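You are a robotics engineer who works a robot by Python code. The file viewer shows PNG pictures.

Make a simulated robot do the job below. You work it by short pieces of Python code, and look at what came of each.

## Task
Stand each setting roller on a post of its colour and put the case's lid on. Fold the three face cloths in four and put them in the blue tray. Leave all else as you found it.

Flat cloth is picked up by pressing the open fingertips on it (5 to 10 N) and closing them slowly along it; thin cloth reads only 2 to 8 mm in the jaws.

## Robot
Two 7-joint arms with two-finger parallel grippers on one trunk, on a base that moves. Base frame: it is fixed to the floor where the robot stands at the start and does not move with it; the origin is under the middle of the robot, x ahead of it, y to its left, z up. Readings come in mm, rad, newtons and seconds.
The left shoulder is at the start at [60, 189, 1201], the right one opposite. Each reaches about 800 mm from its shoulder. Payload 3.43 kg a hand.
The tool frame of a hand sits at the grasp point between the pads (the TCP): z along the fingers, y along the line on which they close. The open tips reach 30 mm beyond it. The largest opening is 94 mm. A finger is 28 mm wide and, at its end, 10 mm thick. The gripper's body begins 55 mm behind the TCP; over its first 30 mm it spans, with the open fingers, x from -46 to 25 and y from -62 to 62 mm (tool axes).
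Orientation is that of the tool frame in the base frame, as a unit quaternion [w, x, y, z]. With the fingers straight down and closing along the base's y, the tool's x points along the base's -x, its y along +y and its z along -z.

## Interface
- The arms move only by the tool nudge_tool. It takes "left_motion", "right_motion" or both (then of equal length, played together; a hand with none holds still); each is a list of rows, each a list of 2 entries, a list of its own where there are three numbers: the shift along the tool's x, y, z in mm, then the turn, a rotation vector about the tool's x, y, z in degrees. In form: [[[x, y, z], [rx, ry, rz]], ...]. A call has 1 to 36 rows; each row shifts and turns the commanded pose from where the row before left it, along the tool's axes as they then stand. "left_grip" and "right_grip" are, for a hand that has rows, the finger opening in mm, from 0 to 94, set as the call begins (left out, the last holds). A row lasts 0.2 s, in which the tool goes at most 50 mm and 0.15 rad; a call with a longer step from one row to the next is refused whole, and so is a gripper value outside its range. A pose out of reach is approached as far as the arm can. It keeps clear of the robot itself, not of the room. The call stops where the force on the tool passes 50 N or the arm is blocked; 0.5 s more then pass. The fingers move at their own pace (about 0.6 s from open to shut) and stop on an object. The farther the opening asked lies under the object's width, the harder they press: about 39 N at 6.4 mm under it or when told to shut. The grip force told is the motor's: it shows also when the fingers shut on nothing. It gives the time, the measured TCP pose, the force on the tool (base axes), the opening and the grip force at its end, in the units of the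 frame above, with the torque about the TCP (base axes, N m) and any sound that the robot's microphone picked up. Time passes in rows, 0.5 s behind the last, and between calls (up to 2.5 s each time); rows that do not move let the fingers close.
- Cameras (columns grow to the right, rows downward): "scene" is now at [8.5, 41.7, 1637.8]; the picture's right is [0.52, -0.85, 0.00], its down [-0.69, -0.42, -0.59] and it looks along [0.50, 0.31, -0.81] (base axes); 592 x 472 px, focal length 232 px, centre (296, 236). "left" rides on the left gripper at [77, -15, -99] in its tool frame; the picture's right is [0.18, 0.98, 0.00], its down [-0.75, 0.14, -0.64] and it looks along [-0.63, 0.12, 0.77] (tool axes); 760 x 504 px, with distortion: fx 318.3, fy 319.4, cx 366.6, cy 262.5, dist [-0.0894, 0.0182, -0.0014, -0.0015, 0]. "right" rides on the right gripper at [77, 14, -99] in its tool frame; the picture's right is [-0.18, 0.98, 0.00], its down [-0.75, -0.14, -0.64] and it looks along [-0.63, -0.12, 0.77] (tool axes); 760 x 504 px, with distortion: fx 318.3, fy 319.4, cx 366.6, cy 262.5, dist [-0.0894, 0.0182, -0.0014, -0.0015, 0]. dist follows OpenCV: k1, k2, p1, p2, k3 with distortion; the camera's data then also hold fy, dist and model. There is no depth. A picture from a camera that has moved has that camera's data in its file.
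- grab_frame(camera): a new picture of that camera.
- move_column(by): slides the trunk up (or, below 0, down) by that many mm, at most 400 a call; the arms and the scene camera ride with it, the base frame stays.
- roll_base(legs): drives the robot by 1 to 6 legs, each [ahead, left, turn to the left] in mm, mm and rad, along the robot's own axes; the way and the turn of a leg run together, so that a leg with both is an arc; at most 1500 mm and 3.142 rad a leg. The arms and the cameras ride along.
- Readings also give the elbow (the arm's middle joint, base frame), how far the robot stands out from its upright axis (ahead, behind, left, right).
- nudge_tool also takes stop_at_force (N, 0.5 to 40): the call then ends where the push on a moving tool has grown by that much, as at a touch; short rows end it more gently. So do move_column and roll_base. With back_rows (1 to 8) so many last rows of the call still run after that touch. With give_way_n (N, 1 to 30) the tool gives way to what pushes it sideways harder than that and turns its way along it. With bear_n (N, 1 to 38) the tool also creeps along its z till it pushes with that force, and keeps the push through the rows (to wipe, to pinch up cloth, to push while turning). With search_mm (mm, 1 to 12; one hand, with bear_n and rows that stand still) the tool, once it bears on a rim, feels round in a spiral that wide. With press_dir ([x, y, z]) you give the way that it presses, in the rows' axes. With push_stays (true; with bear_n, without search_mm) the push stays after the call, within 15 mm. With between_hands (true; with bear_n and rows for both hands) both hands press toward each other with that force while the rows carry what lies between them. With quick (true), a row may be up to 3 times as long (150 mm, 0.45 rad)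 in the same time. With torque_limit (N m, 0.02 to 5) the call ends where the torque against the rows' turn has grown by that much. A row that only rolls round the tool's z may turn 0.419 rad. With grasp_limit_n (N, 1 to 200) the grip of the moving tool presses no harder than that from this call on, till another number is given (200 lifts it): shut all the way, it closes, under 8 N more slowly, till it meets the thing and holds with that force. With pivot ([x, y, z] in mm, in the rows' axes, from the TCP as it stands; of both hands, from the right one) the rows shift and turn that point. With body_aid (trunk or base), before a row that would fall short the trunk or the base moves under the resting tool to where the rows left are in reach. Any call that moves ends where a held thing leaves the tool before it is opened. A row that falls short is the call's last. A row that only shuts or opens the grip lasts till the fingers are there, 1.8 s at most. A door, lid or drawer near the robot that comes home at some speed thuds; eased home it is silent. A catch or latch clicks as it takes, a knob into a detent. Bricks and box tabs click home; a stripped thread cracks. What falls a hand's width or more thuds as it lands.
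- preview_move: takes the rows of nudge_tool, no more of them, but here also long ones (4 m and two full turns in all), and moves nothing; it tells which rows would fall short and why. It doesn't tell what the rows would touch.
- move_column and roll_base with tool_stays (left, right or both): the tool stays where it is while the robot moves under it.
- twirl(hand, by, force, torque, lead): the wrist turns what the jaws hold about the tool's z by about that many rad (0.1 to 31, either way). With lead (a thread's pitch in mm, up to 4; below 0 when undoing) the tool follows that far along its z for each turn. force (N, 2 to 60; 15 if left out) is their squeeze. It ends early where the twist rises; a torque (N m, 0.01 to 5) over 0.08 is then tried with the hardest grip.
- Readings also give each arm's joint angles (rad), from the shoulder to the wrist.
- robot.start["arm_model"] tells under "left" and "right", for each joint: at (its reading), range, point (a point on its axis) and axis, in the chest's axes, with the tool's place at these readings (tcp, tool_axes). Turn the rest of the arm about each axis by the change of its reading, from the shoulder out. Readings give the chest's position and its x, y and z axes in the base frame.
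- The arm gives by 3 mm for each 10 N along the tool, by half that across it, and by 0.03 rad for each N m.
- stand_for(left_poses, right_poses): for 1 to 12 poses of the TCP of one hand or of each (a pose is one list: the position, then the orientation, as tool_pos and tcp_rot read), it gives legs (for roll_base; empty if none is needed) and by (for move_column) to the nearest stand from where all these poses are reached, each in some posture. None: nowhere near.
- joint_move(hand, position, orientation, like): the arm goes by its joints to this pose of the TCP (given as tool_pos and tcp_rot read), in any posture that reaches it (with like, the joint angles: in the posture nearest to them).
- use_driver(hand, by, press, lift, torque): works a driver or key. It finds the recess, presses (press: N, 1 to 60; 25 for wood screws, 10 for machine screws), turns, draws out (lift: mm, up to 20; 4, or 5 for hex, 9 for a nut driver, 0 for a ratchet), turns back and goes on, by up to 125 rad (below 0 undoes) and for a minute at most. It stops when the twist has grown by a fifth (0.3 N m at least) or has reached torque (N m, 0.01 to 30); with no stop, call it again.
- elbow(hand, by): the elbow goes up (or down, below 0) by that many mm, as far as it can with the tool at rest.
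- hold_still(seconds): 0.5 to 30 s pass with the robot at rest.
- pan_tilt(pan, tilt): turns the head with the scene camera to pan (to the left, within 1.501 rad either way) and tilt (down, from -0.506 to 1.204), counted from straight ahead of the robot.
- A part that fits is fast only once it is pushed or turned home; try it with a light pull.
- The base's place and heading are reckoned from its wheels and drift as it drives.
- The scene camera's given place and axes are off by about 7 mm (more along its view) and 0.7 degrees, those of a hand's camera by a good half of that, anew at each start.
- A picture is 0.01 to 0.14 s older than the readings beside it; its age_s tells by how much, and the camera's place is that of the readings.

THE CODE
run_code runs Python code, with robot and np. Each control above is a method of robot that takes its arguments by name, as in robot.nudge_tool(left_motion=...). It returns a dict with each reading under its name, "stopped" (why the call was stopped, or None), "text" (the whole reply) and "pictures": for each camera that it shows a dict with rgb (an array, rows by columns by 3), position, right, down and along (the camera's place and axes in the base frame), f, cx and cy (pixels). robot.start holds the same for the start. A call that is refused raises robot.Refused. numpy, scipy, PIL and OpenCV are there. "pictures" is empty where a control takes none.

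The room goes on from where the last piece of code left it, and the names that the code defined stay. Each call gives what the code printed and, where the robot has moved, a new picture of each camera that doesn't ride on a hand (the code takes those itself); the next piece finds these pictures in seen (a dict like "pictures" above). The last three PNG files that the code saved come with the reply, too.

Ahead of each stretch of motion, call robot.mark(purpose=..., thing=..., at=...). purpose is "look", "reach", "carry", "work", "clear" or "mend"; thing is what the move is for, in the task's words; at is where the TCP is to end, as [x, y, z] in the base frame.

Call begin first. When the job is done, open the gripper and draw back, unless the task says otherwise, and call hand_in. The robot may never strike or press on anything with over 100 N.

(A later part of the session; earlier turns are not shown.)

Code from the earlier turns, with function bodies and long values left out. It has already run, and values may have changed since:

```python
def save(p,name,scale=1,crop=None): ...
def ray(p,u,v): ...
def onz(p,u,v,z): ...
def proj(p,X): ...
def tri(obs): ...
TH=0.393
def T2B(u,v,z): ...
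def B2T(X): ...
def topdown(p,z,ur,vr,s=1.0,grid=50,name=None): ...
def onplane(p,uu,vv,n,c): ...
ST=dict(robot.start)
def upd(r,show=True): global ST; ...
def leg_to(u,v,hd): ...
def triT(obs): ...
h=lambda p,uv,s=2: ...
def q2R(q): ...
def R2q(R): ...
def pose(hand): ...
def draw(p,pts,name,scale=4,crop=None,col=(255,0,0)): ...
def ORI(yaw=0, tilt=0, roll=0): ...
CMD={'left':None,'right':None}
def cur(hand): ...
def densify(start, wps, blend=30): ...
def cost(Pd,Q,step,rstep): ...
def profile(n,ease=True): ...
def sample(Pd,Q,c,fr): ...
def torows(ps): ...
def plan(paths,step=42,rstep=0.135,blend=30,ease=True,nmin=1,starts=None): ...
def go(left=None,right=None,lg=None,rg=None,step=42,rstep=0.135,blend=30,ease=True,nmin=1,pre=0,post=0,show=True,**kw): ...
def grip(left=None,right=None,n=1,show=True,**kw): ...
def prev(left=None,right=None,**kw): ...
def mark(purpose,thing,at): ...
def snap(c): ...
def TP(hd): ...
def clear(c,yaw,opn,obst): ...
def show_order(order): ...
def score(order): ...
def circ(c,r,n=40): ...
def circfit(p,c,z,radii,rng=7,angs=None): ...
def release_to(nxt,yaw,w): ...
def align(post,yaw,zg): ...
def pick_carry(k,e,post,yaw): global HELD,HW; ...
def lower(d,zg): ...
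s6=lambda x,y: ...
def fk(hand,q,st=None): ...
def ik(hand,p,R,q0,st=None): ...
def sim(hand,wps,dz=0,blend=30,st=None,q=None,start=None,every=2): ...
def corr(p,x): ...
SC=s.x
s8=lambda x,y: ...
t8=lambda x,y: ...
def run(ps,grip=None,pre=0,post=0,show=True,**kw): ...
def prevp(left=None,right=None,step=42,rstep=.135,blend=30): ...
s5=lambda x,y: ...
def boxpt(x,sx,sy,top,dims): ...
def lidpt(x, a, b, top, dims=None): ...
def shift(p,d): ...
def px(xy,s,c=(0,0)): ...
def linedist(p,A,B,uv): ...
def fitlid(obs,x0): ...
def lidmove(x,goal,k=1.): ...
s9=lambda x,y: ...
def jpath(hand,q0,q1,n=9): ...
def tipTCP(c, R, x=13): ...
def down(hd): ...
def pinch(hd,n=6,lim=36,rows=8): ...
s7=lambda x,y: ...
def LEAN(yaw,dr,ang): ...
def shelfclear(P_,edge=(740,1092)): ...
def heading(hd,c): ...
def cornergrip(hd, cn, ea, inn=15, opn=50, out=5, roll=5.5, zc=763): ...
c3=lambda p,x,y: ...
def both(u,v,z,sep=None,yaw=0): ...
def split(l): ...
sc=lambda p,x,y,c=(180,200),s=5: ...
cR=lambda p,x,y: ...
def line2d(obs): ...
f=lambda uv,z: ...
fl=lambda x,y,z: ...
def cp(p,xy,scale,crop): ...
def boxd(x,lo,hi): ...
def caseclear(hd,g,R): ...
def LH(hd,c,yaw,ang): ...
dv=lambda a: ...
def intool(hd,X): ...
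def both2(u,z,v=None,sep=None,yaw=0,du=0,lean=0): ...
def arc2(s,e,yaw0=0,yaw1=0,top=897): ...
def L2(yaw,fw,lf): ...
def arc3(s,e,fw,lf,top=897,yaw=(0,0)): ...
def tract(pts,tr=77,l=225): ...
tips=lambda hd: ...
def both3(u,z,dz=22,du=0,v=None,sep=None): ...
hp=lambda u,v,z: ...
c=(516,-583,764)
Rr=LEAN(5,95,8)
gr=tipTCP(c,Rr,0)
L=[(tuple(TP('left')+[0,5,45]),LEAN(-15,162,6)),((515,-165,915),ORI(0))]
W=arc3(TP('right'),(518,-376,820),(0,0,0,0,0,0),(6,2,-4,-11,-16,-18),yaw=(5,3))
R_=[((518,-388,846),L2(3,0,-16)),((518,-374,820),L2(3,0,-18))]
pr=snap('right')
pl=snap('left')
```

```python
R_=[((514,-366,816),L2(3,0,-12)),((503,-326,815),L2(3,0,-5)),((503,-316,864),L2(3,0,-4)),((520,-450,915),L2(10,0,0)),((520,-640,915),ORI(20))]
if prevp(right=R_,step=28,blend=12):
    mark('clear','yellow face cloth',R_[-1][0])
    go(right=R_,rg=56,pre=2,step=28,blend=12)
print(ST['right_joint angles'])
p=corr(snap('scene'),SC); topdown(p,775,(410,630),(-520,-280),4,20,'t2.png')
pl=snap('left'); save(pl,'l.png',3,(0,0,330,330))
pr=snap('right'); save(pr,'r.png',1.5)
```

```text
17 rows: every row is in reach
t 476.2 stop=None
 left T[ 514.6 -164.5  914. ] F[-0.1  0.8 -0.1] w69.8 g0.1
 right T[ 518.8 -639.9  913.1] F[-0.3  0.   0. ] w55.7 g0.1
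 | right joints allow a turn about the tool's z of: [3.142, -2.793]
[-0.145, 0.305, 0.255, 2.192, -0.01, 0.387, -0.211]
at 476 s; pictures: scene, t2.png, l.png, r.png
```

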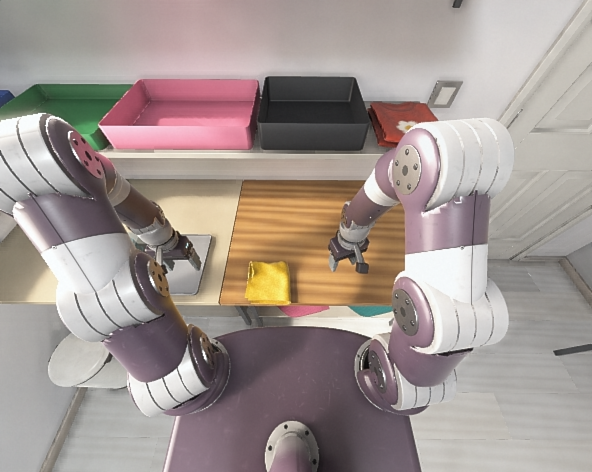

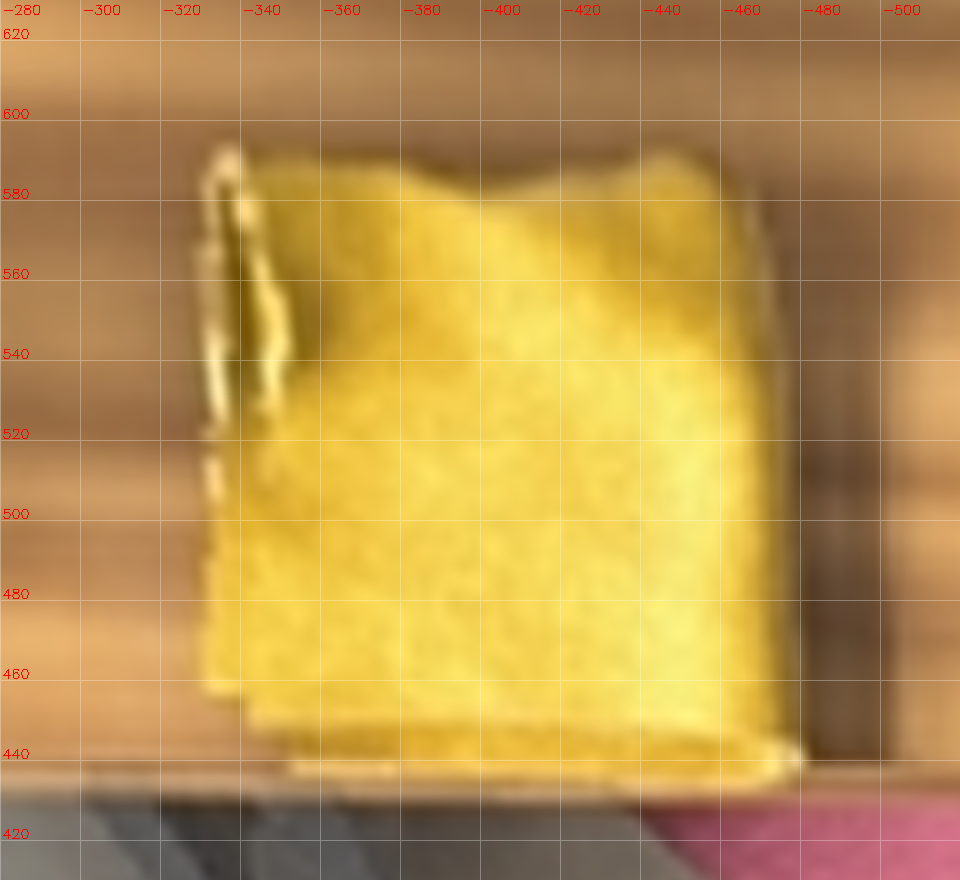

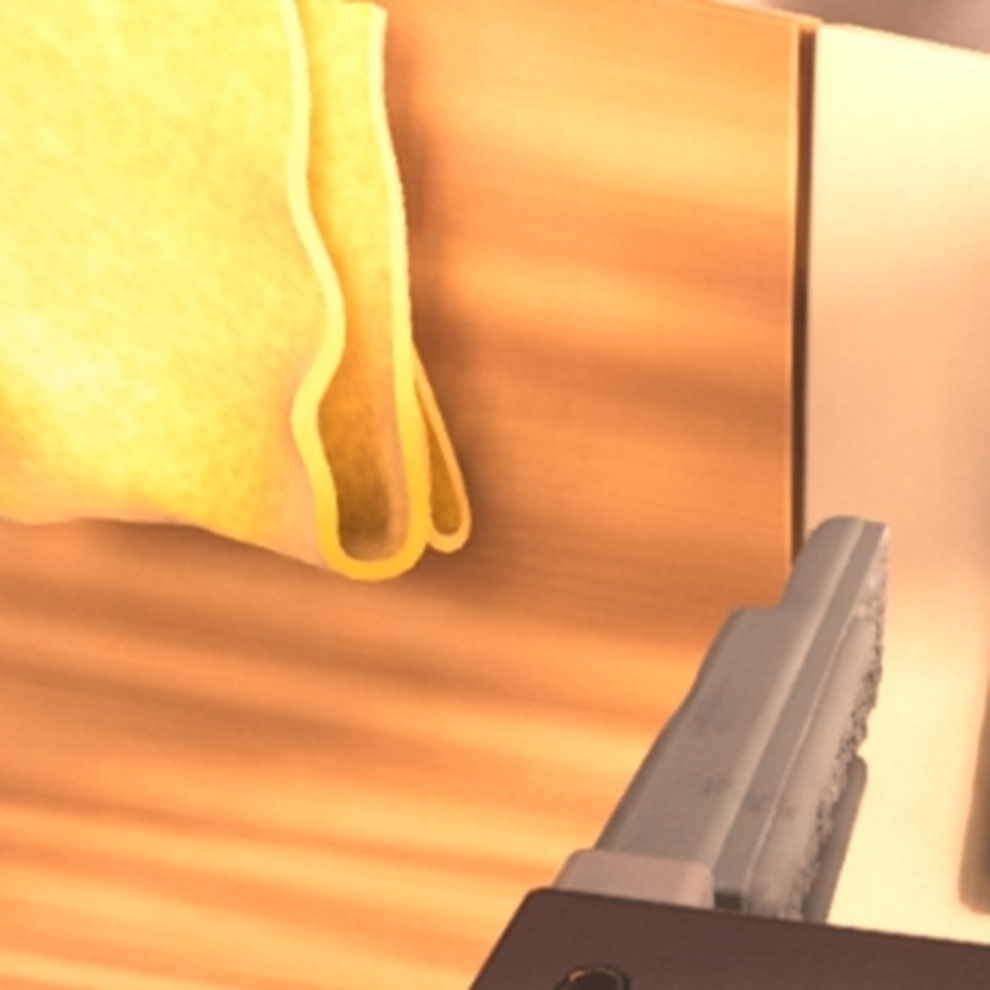

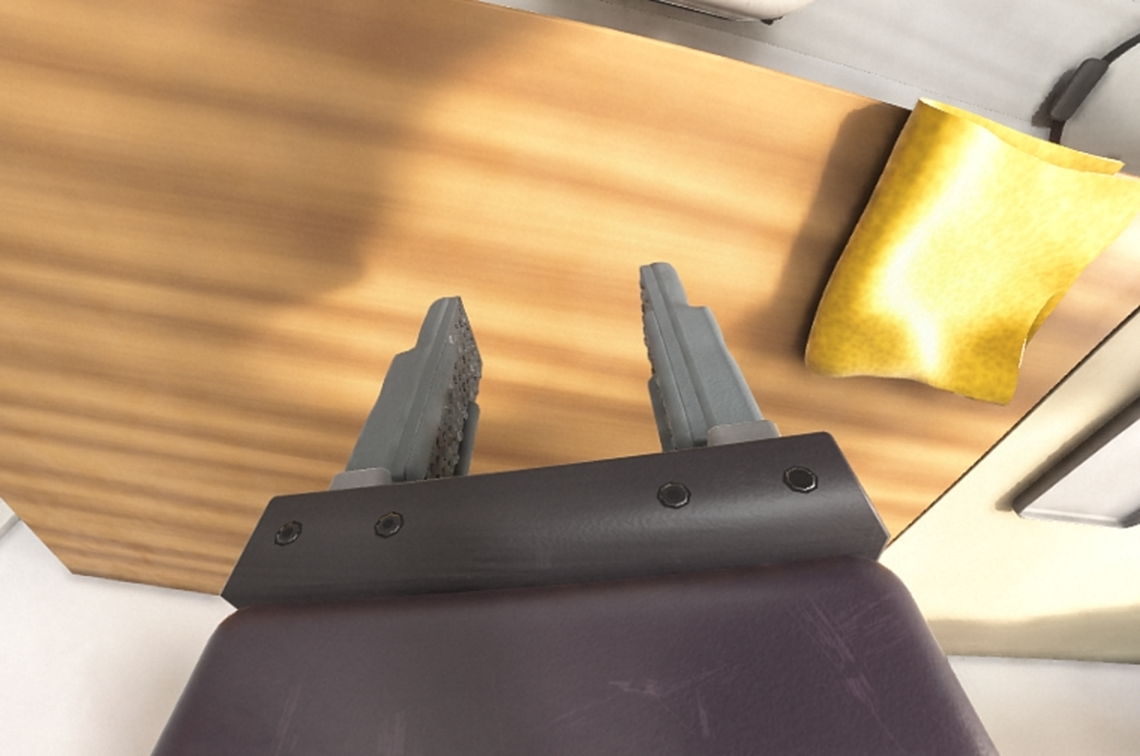

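```python
c=(516,-365,767.5); Rl=LEAN(2,-88,11.5); gl=tipTCP(c,Rl,0); print(gl)
c2=(516.5,-377.5,767); Rl2=LEAN(2,-88,20); gl2=tipTCP(c2,Rl2,0)
L=[(tuple(gl+[-5,25,70]),LEAN(2,-100,10)),(tuple(gl+[0,0,24]),Rl)]
Lall=L+[(tuple(gl),Rl),(tuple(gl2),Rl2),((518,-390,868),LEAN(2,-95,13)),((535,-330,940),LEAN(20,-60,4)),((555,-205,1006),LEAN(45,20,15))]
sim('left',Lall,every=2,blend=10)
if prevp(left=Lall,blend=10):
    mark('reach','yellow face cloth',tuple(gl))
    go(left=L,lg=76,blend=15)
    print(ST['left_joint angles'])
    pl=snap('left'); save(pl,'l.png',1.4); topdown(pl,770,(420,630),(-500,-290),4.5,20,'t.png')
```

```text
[ 515.8 -359.   796.9]
[ 515. -165.  915.] err 0 q [ 46  50  -5 229   0  40 -44] elb [ 389.9 -224.2 1355. ] wr [ 515. -165. 1120.] shelf 177
[ 513.5 -224.1  898.2] err 0 q [ 32  51  -1 233  16  34 -44] elb [ 405.4 -245.8 1349.8] wr [ 515.9 -211.8 1102.8] shelf 176
[ 511.6 -300.3  876.5] err 0 q [ 11  53   6 234  51  28 -56] elb [ 427.3 -280.9 1337. ] wr [ 516.8 -272.2 1079.5] shelf 176
[ 515.1 -355.5  827.2] err 0 q [ -4  45  52 205 107  22 -97] elb [ 448.3 -311.9 1292.7] wr [ 515.1 -315.6 1028.4] shelf 182
[ 516.5 -371.1  807.4] err 0 q [   0   38   79  185  126   34 -119] elb [ 447.9 -303.8 1265.7] wr [ 515.1 -304.9 1001.5] shelf 182
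[ 520.9 -379.7  880.4] err 0 q [-12  38  33 216  68  32 -43] elb [ 417.6 -325.1 1332.7] wr [ 522.3 -339.1 1081.3] shelf 170
[ 533.1 -336.6  932.1] err 0 q [ -5  30  17 222  19  41  21] elb [ 379.3 -310.2 1365.5] wr [ 526.7 -320.2 1136.3] shelf 165
[ 543.8 -275.3  968.9] err 0 q [ 11  20  13 226   5  42  41] elb [ 344.3 -289.5 1383.2] wr [ 516.1 -273.9 1172. ] shelf 166
[ 553.  -217.8  999.3] err 0 q [ 26  14   9 225  -3  42  53] elb [ 319.9 -277.8 1391.8] wr [ 506.7 -231.9 1198.5] shelf 159
[ 555. -205. 1006.] err 0 q [ 29  13   9 225  -5  42  56] elb [ 315.8 -275.9 1393. ] wr [ 505.2 -223.1 1204. ] shelf 157
17 rows: every row is in reach
t 478.1 stop=None
 left T[ 514.8 -359.8  820.2] F[0.2 0.9 0. ] w75.8 g0.1
 right T[ 519.  -640.3  913. ] F[-0.3 -0.2  0.1] w55.7 g0.1
 | left joints allow a turn about the tool's z of: [2.793, -4.538]
[-0.054, 0.466, 0.525, 2.058, 1.222, 0.208, -1.107]
at 478 s; pictures: scene, l.png, t.png
```

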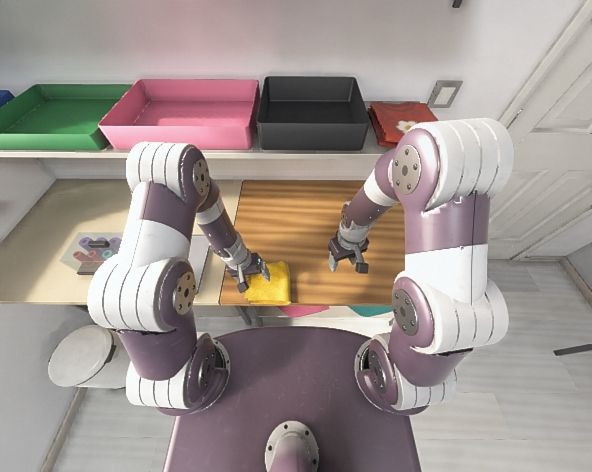

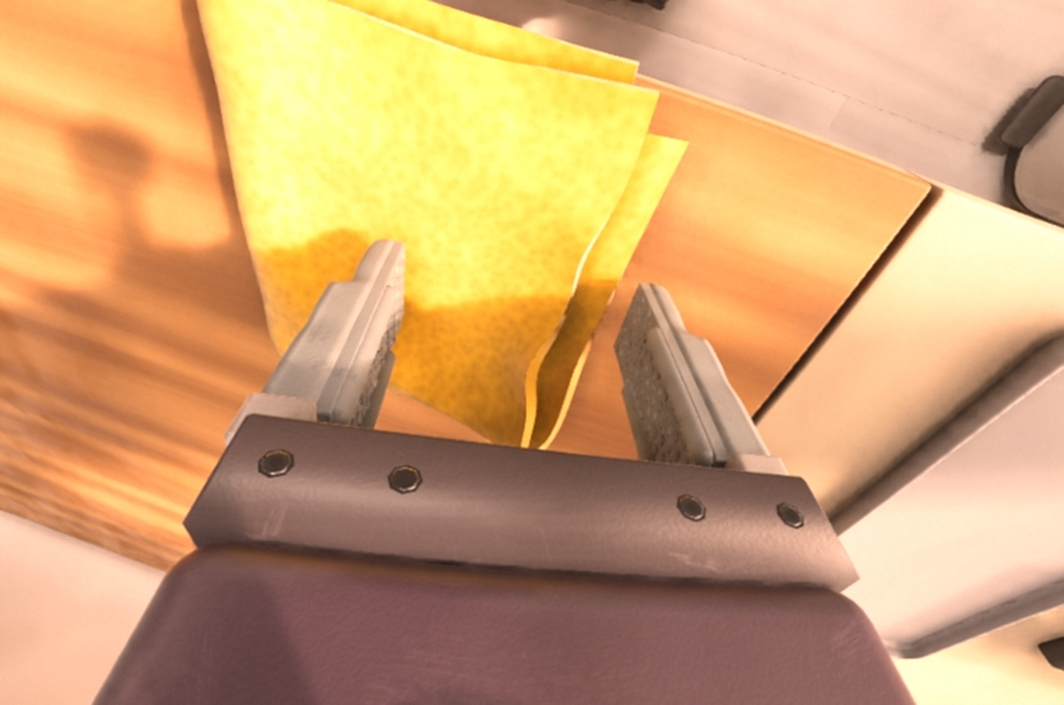

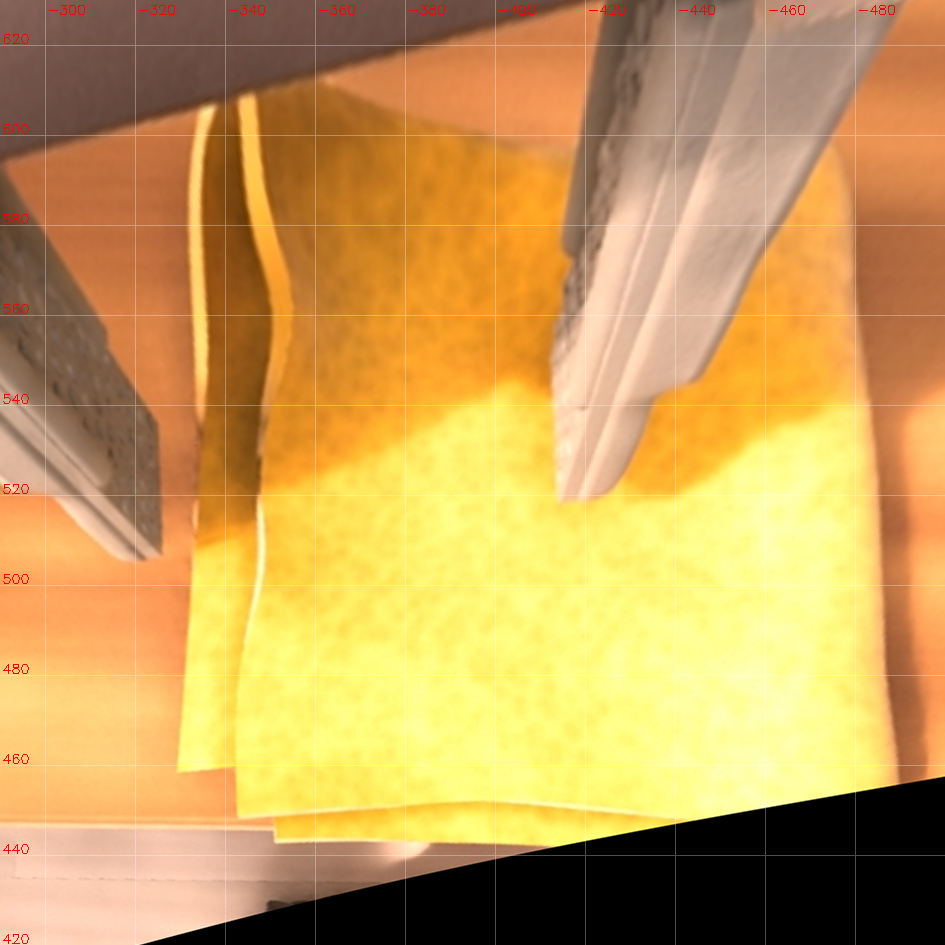

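```python
gl=gl+[2,-1,0];gl2=gl2+[2,-3,0]
go(left=[(tuple(gl+[0,0,-5]),Rl)],step=4,stop_at_force=4,ease=False)
CMD['left']=None
z0=TP('left')[2]; tgt=np.array([gl2[0],gl2[1],z0+(gl2[2]-gl[2])])
go(left=[(tuple(tgt),Rl2)],lg=40,nmin=5,ease=False,bear_n=6,press_dir=down('left')); CMD['left']=None
r=pinch('left',n=5,lim=200)
pl=snap('left'); save(pl,'l0.png',1.4)
L=[((520,-392,868),LEAN(2,-95,13))]
if ST['left_gripper_width']>8 and prevp(left=L):
    mark('carry','yellow face cloth',L[-1][0])
    go(left=L,step=20)
    pl=snap('left'); save(pl,'l.png',1.4)
    p=corr(snap('scene'),SC); topdown(p,765,(410,650),(-520,-260),4,20,'t2.png')
    pr=snap('right')
```

```text
t 480.2 stop=stopped in row 8 (left hand): the force on the tool changed by as much as was asked; the commanded pose now lies on the row's line, as far along as the tool got
 left T[ 515.5 -359.8  798.3] F[0.  0.6 1.1] w75.8 g0.2
 right T[ 519.  -640.3  913.1] F[-0.4 -0.2  0.1] w55.7 g0.0
 | left joints allow a turn about the tool's z of: [2.618, -4.712] | stopped in row 8 (left hand): the force on the tool changed by as much as was asked; the commanded pose now lies on the row's line, as far along as the tool got
t 481.7 stop=None
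 left T[ 518.3 -368.2  797.8] F[-5.1  6.4  8.2] w40.6 g2.5
 right T[ 518.8 -639.5  913. ] F[0. 0. 0.] w55.7 g0.0
 | left joints allow a turn about the tool's z of: [2.269, -4.712]
t 484.3 stop=None
 left T[ 519.2 -371.   798.8] F[0.1 1.2 5.5] w13.7 g36.9
 right T[ 519.  -640.3  913.1] F[-0.1  0.   0. ] w55.7 g0.0
 | left joints allow a turn about the tool's z of: [2.269, -4.712]
2 rows: every row is in reach
t 486.4 stop=None
 left T[ 520.  -390.7  866.1] F[ 0.1  0.7 -0.3] w13.0 g34.5
 right T[ 519.  -640.4  913.1] F[-0.1 -0.2  0. ] w55.7 g0.0
 | left joints allow a turn about the tool's z of: [2.793, -3.665]
at 486 s; pictures: scene, l0.png, l.png, t2.png
```

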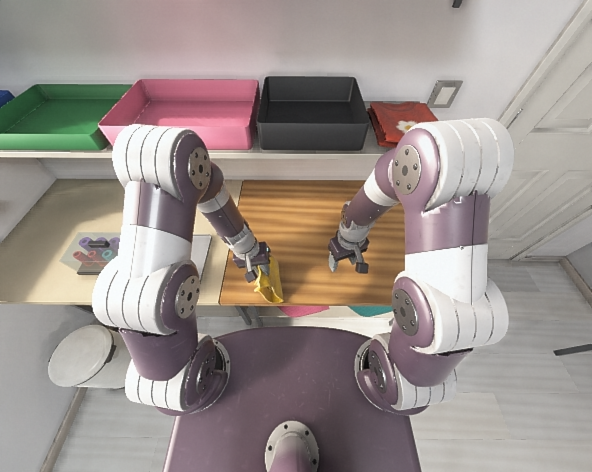

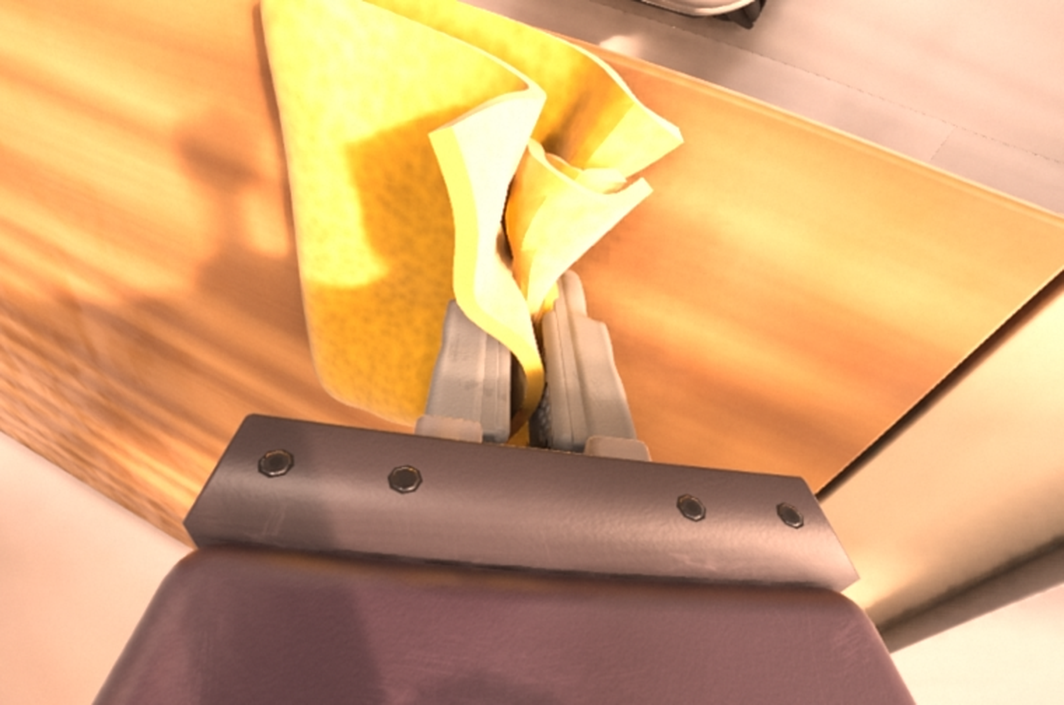

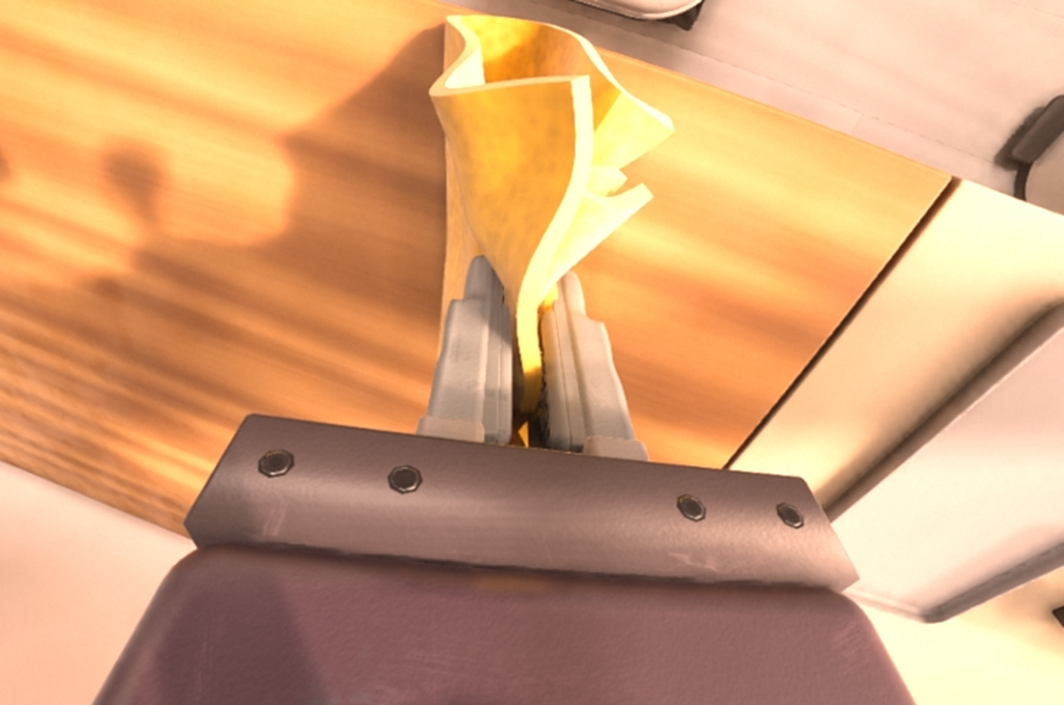

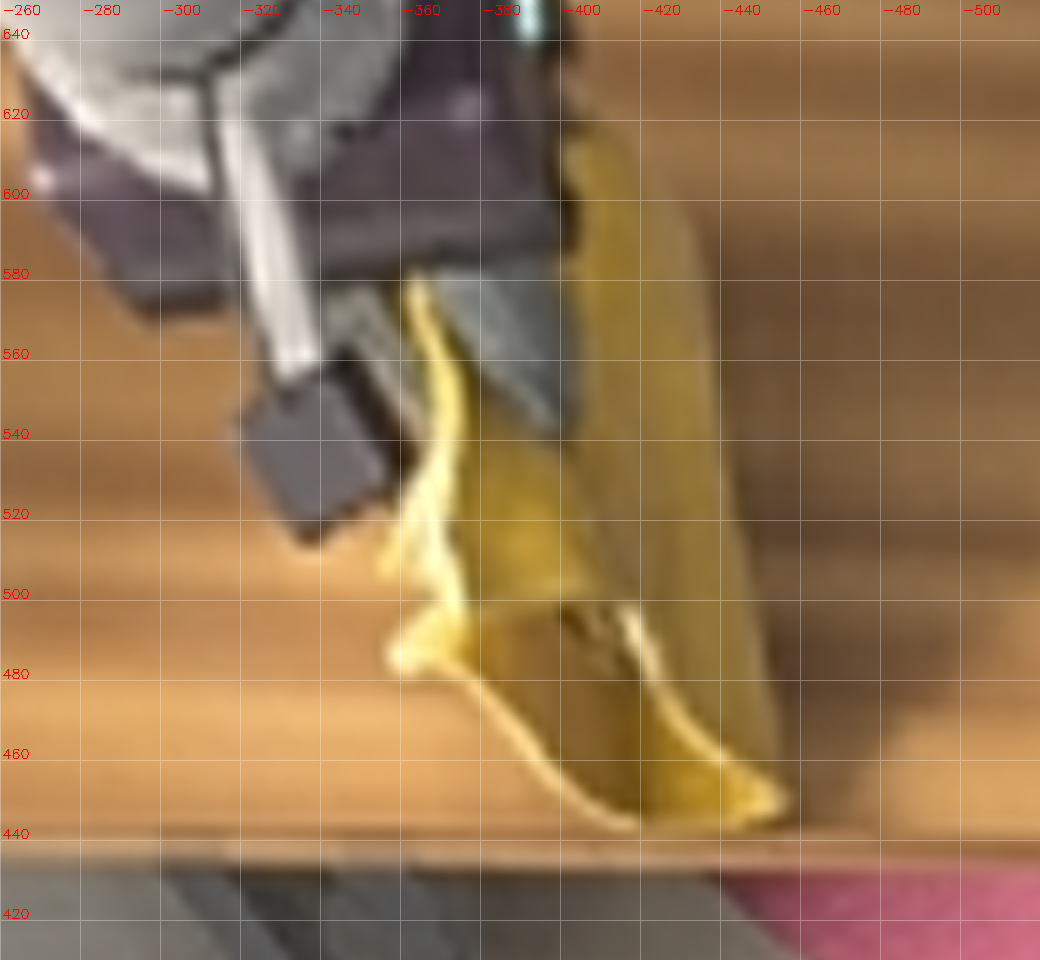

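```python
import inspect
print(TP('left'),TP('right'))
print(ST.keys() if isinstance(ST,dict) else ST)
p=snap('scene'); save(p,'s.png',2)
pl=snap('left'); save(pl,'l.png',1)
```

```text
[ 520.  -390.7  866.1] [ 519.  -640.4  913.1]
dict_keys(['stopped', 'text', 't', 'left_tool_pos', 'left_tcp_rot', 'left_wrist_force', 'left_moment', 'left_gripper_width', 'left_grip_force', 'left_joint angles', 'left_elbow', 'right_tool_pos', 'right_tcp_rot', 'right_wrist_force', 'right_moment', 'right_gripper_width', 'right_grip_force', 'right_joint angles', 'right_elbow', 'trunk travel left (down, up)', 'robot x, y, heading', 'stands out', 'chest position', 'chest axes', 'head pan, tilt', 'pictures', 'arm_model', "left joints allow a turn about the tool's z of", "right joints allow a turn about the tool's z of", 'left_mean force', 'right_mean force', 'stopped in row 10 (right hand)', 'stopped in row 8 (right hand)', 'right hand out of reach, approached as far as the arm can', 'stopped in row 11 (right hand)', 'stopped in row 5 (right hand)', 'stopped in row 6 (left hand)', 'stopped in row 7 (left hand)', 'stopped in row 7 (right hand)', 'stopped in row 6 (right hand)', 'left hand out of reach, approached as far as the arm can', 'stopped in row 5 (left hand)', 'stopped in row 8 (left hand)'])
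at 486 s; pictures: s.png, l.png
```

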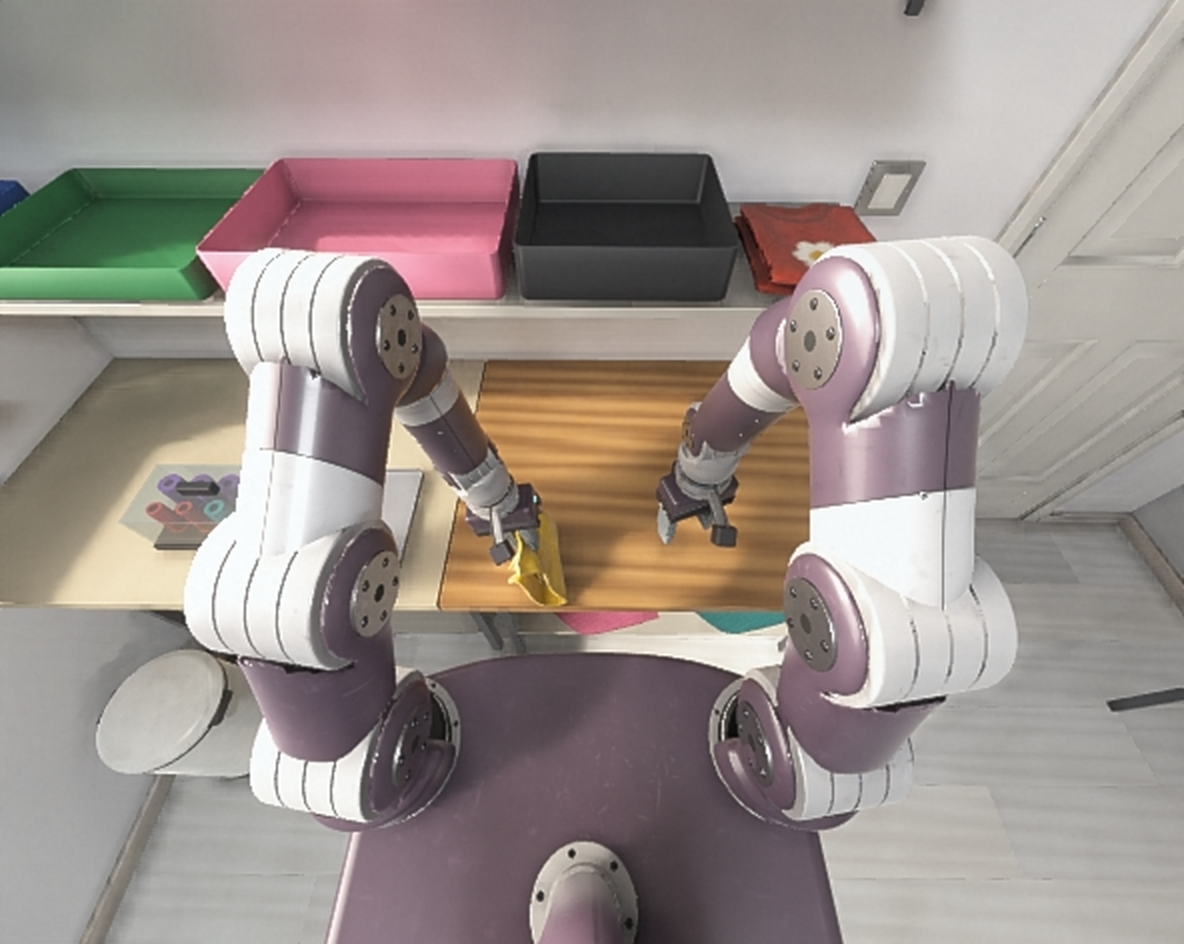

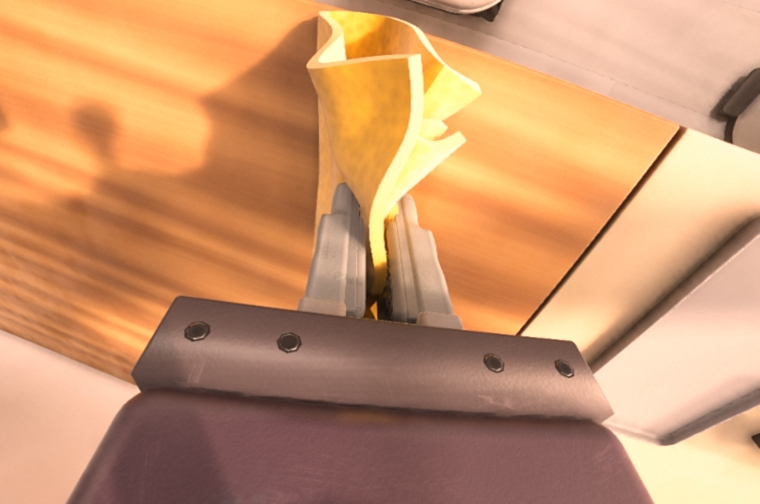

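```python
path=[((535,-330,940),LEAN(20,-60,4)),((555,-205,1006),LEAN(45,20,15))]
if prevp(left=path):
    mark('carry','yellow face cloth',(555,-205,1006))
    r=go(left=path,step=30)
    pl=snap('left'); save(pl,'l.png',1)
    print(TP('left'),ST['left_gripper_width'],ST['left_grip_force'],ST['left_elbow'],B2T(ST['left_elbow']),B2T(ST['right_elbow']))
```

```text
8 rows: every row is in reach
t 489.1 stop=None
 left T[ 554.9 -203.7 1004.4] F[ 0.   0.4 -0.5] w12.5 g32.6
 right T[ 519.3 -640.1  913. ] F[-0.1  0.   0.1] w55.7 g0.1
 | left joints allow a turn about the tool's z of: [3.491, -2.443]
[ 554.9 -203.7 1004.4] 12.5 32.6 [397.9, -133.1, 1395.9] [ 316.6 -275.3 1395.9] [ 383.5 -657.  1356.1]
at 489 s; pictures: scene, l.png
```

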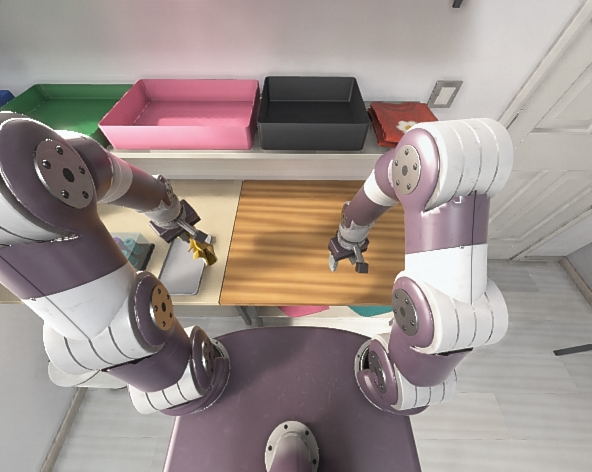

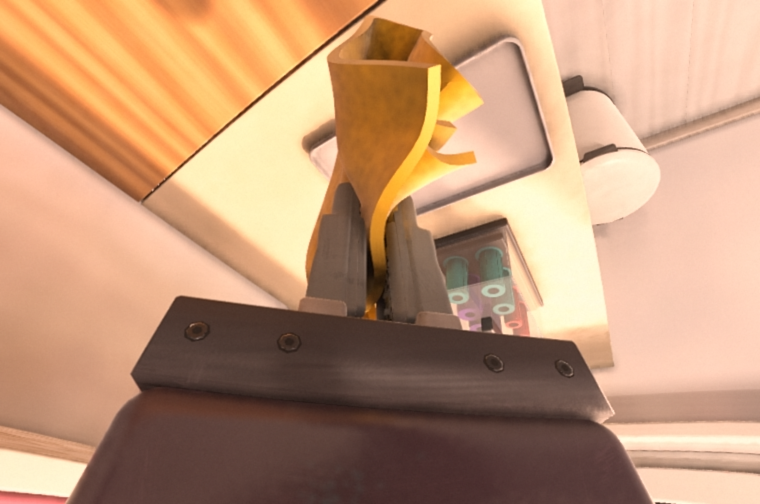

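```python
print(ST['chest position'],ST['robot x, y, heading'])
by=1340-ST['chest position'][2]
mark('carry','yellow face cloth',(555,-204,1004+by))
r=robot.move_column(by=float(by)); upd(r); CMD['left']=CMD['right']=None
leg=leg_to(250,12,TH); print(leg)
mark('carry','yellow face cloth',(632,305,1004+by))
r=robot.roll_base(legs=[leg]); upd(r); CMD['left']=CMD['right']=None
x,y,hh=ST['robot x, y, heading']; print(B2T([x,y,0]),hh,TP('left'),TP('right'),ST['chest position'])
p=snap('scene'); p=corr(p,SC); save(p,'s.png',2)
topdown(p,1175,(650,1050),(250,700),2,50,'td.png')
pl=snap('left'); save(pl,'l.png',1)
```

```text
[341.7, -385.5, 1087.8] [343.1, -387.8, 0.377]
t 492.7 stop=None
 left T[ 554.8 -203.7 1256.2] F[ 0.1  0.8 -0.6] w12.5 g32.5
 right T[ 519.  -640.3 1165.4] F[-0.2 -0.2 -0.1] w55.7 g0.1
[77.55411928846648, 502.2717242254259, 0.016000000000000014]
t 496.6 stop=None
 left T[ 632.8  302.4 1255.9] F[-0.1  0.7 -0.7] w12.5 g32.5
 right T[ 605.8 -134.1 1165.3] F[-0.2  0.   0. ] w55.7 g0.1
[248.  12.   0.] 0.394 [ 632.8  302.4 1255.9] [ 605.8 -134.1 1165.3] [227.9, 106.9, 1340.8]
at 497 s; pictures: scene, s.png, td.png, l.png
```

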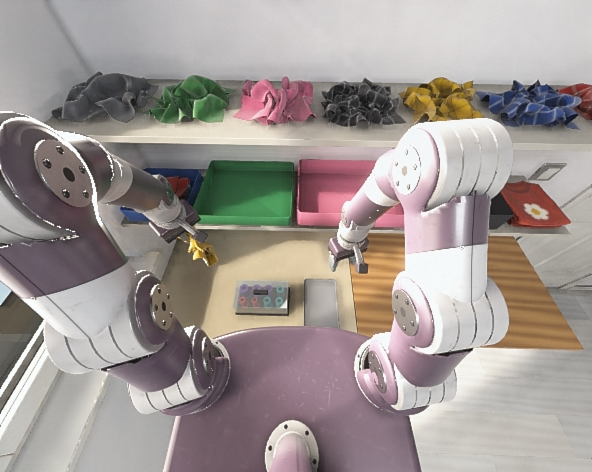

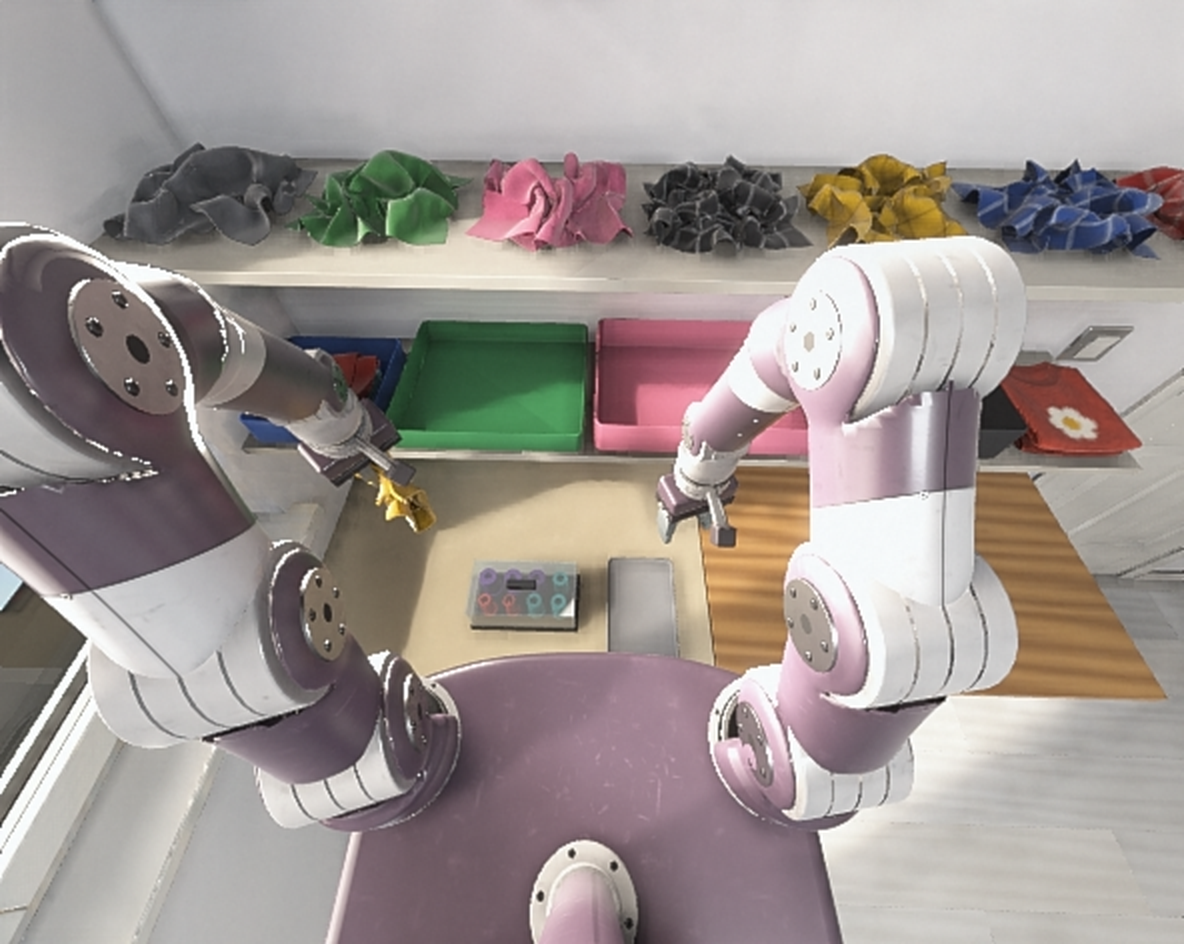

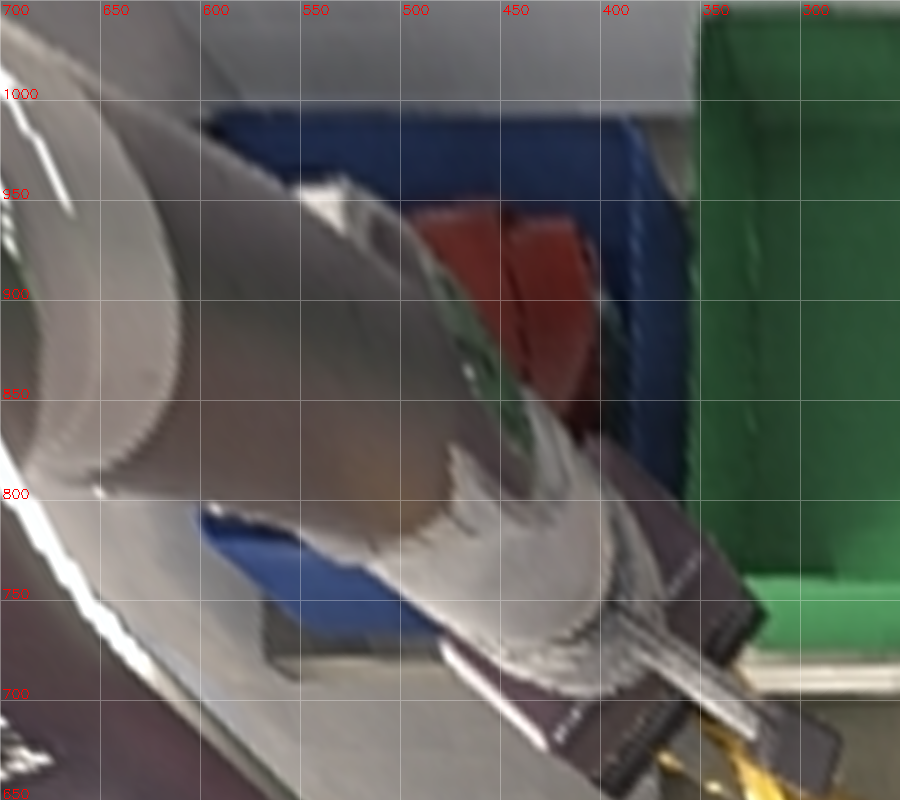

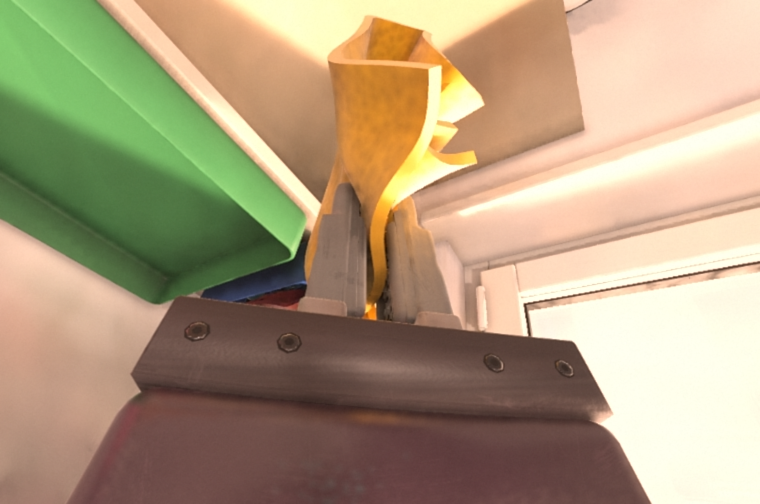

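```python
du,dv=12,-5
path=[((648+du,388+dv,1322),LEAN(68,10,30)),((719+du,473+dv,1326),LEAN(90,0,56)),((824+du,495+dv,1303),LEAN(90,0,64))]
if prevp(left=path,step=36):
    sim('left',path,2,30)
```

```text
12 rows: every row is in reach
[ 632.8  302.4 1255.9] err 0 q [ 29  23  -6 233  -6  39  56] elb [ 400.9  227.5 1648.8] wr [ 583.3  283.  1453.9] shelf 113
[ 644.2  336.3 1283.7] err 0 q [ 43  20  -9 230  20  38  36] elb [ 384.5  234.  1652.9] wr [ 572.5  320.  1475. ] shelf 127
[ 660.   377.9 1315.2] err 0 q [ 58  19 -10 224  60  40   7] elb [ 375.5  243.5 1653.8] wr [ 559.   365.4 1493.2] shelf 144
[ 687.7  416.2 1323.6] err 0 q [ 70  25  -4 213 110  45 -31] elb [ 390.7  268.7 1644.9] wr [ 556.9  410.  1481.3] shelf 136
[ 720.7  454.3 1325. ] err 0 q [ 79  36   2 200 150  58 -57] elb [ 412.7  303.7 1626.5] wr [ 561.9  453.9 1454.6] shelf 118
[ 789.9  480.3 1313.1] err 0 q [ 75  56   4 179 179  65 -70] elb [ 458.1  337.8 1588.7] wr [ 611.5  480.4 1414.1] shelf 83
[ 836.  490. 1303.] err 0 q [ 70  70   3 163 187  65 -72] elb [ 487.5  350.8 1560.2] wr [ 651.7  490.  1392.8] shelf 70
at 497 s; pictures: scene
```

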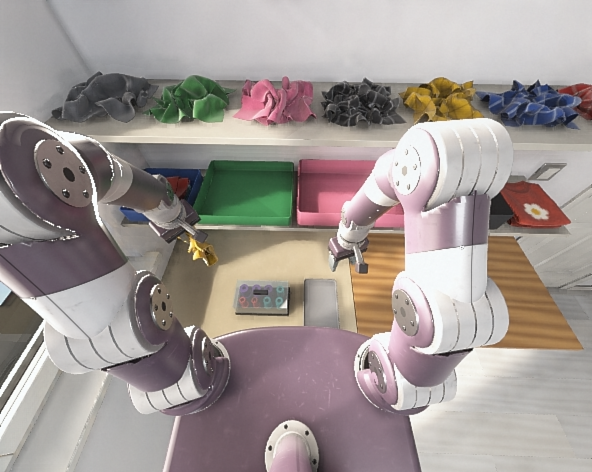

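```python
mark('carry','yellow face cloth',path[-1][0])
r=go(left=path,step=36)
p=corr(snap('scene'),SC); save(p,'s.png',8,(95,140,215,240))
pl=snap('left'); save(pl,'l.png',1)
topdown(p,1175,(650,1050),(250,700),2,50,'td.png')
```

```text
t 500.5 stop=None
 left T[ 835.4  488.6 1304. ] F[ 0.4  0.7 -0.4] w11.8 g30.5
 right T[ 605.3 -134.4 1165.4] F[-0.3  0.   0. ] w55.7 g0.1
 | left joints allow a turn about the tool's z of: [2.269, -3.665]
at 501 s; pictures: scene, s.png, l.png, td.png
```

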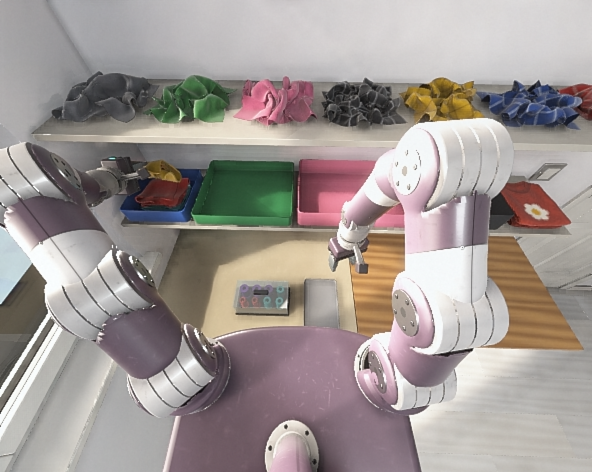

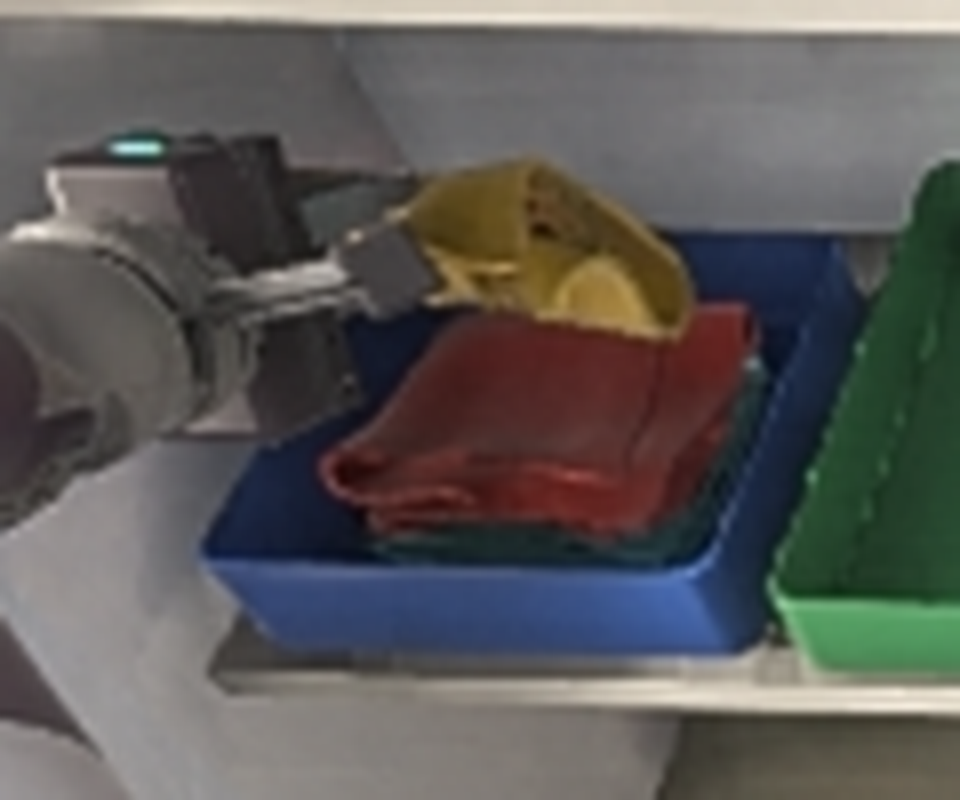

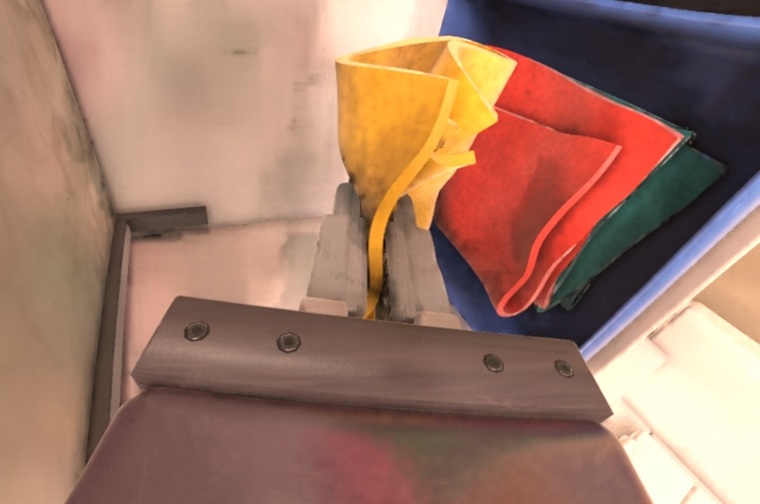

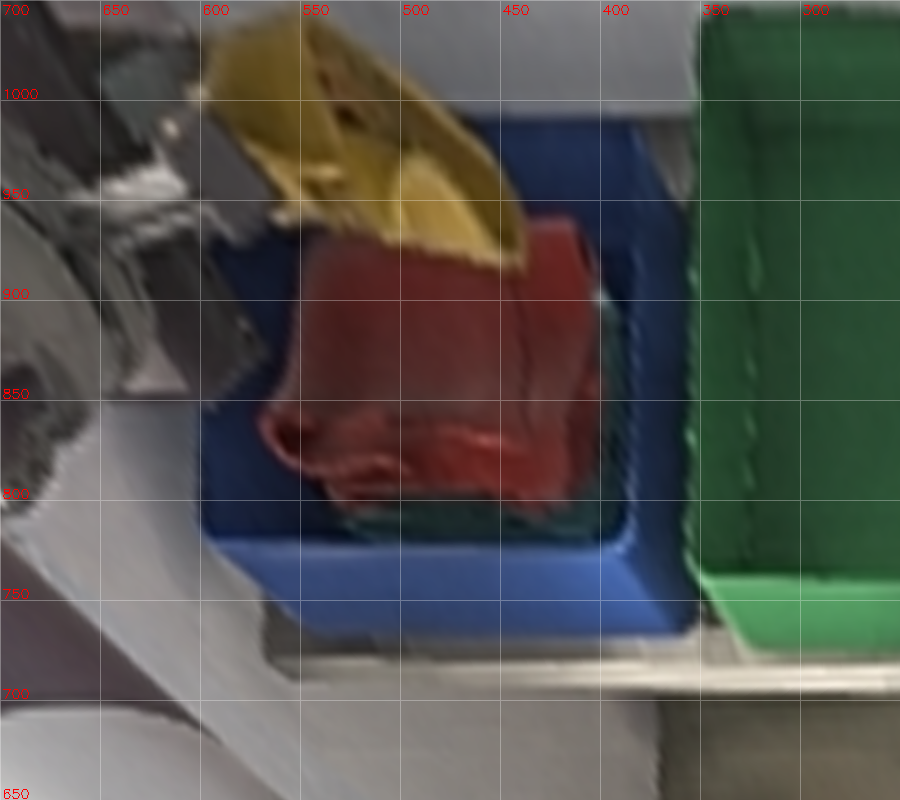

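```python
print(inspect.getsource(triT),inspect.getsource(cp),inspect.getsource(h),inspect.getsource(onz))
save(pl,'l.png',3,(320,20,740,340))
```

```text
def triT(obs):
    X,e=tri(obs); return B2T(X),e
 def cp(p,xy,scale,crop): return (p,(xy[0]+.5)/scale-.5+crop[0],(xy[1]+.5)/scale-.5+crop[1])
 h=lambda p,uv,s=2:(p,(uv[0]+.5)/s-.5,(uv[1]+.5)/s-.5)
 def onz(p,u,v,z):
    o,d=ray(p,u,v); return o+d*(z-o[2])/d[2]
at 501 s; pictures: l.png
```

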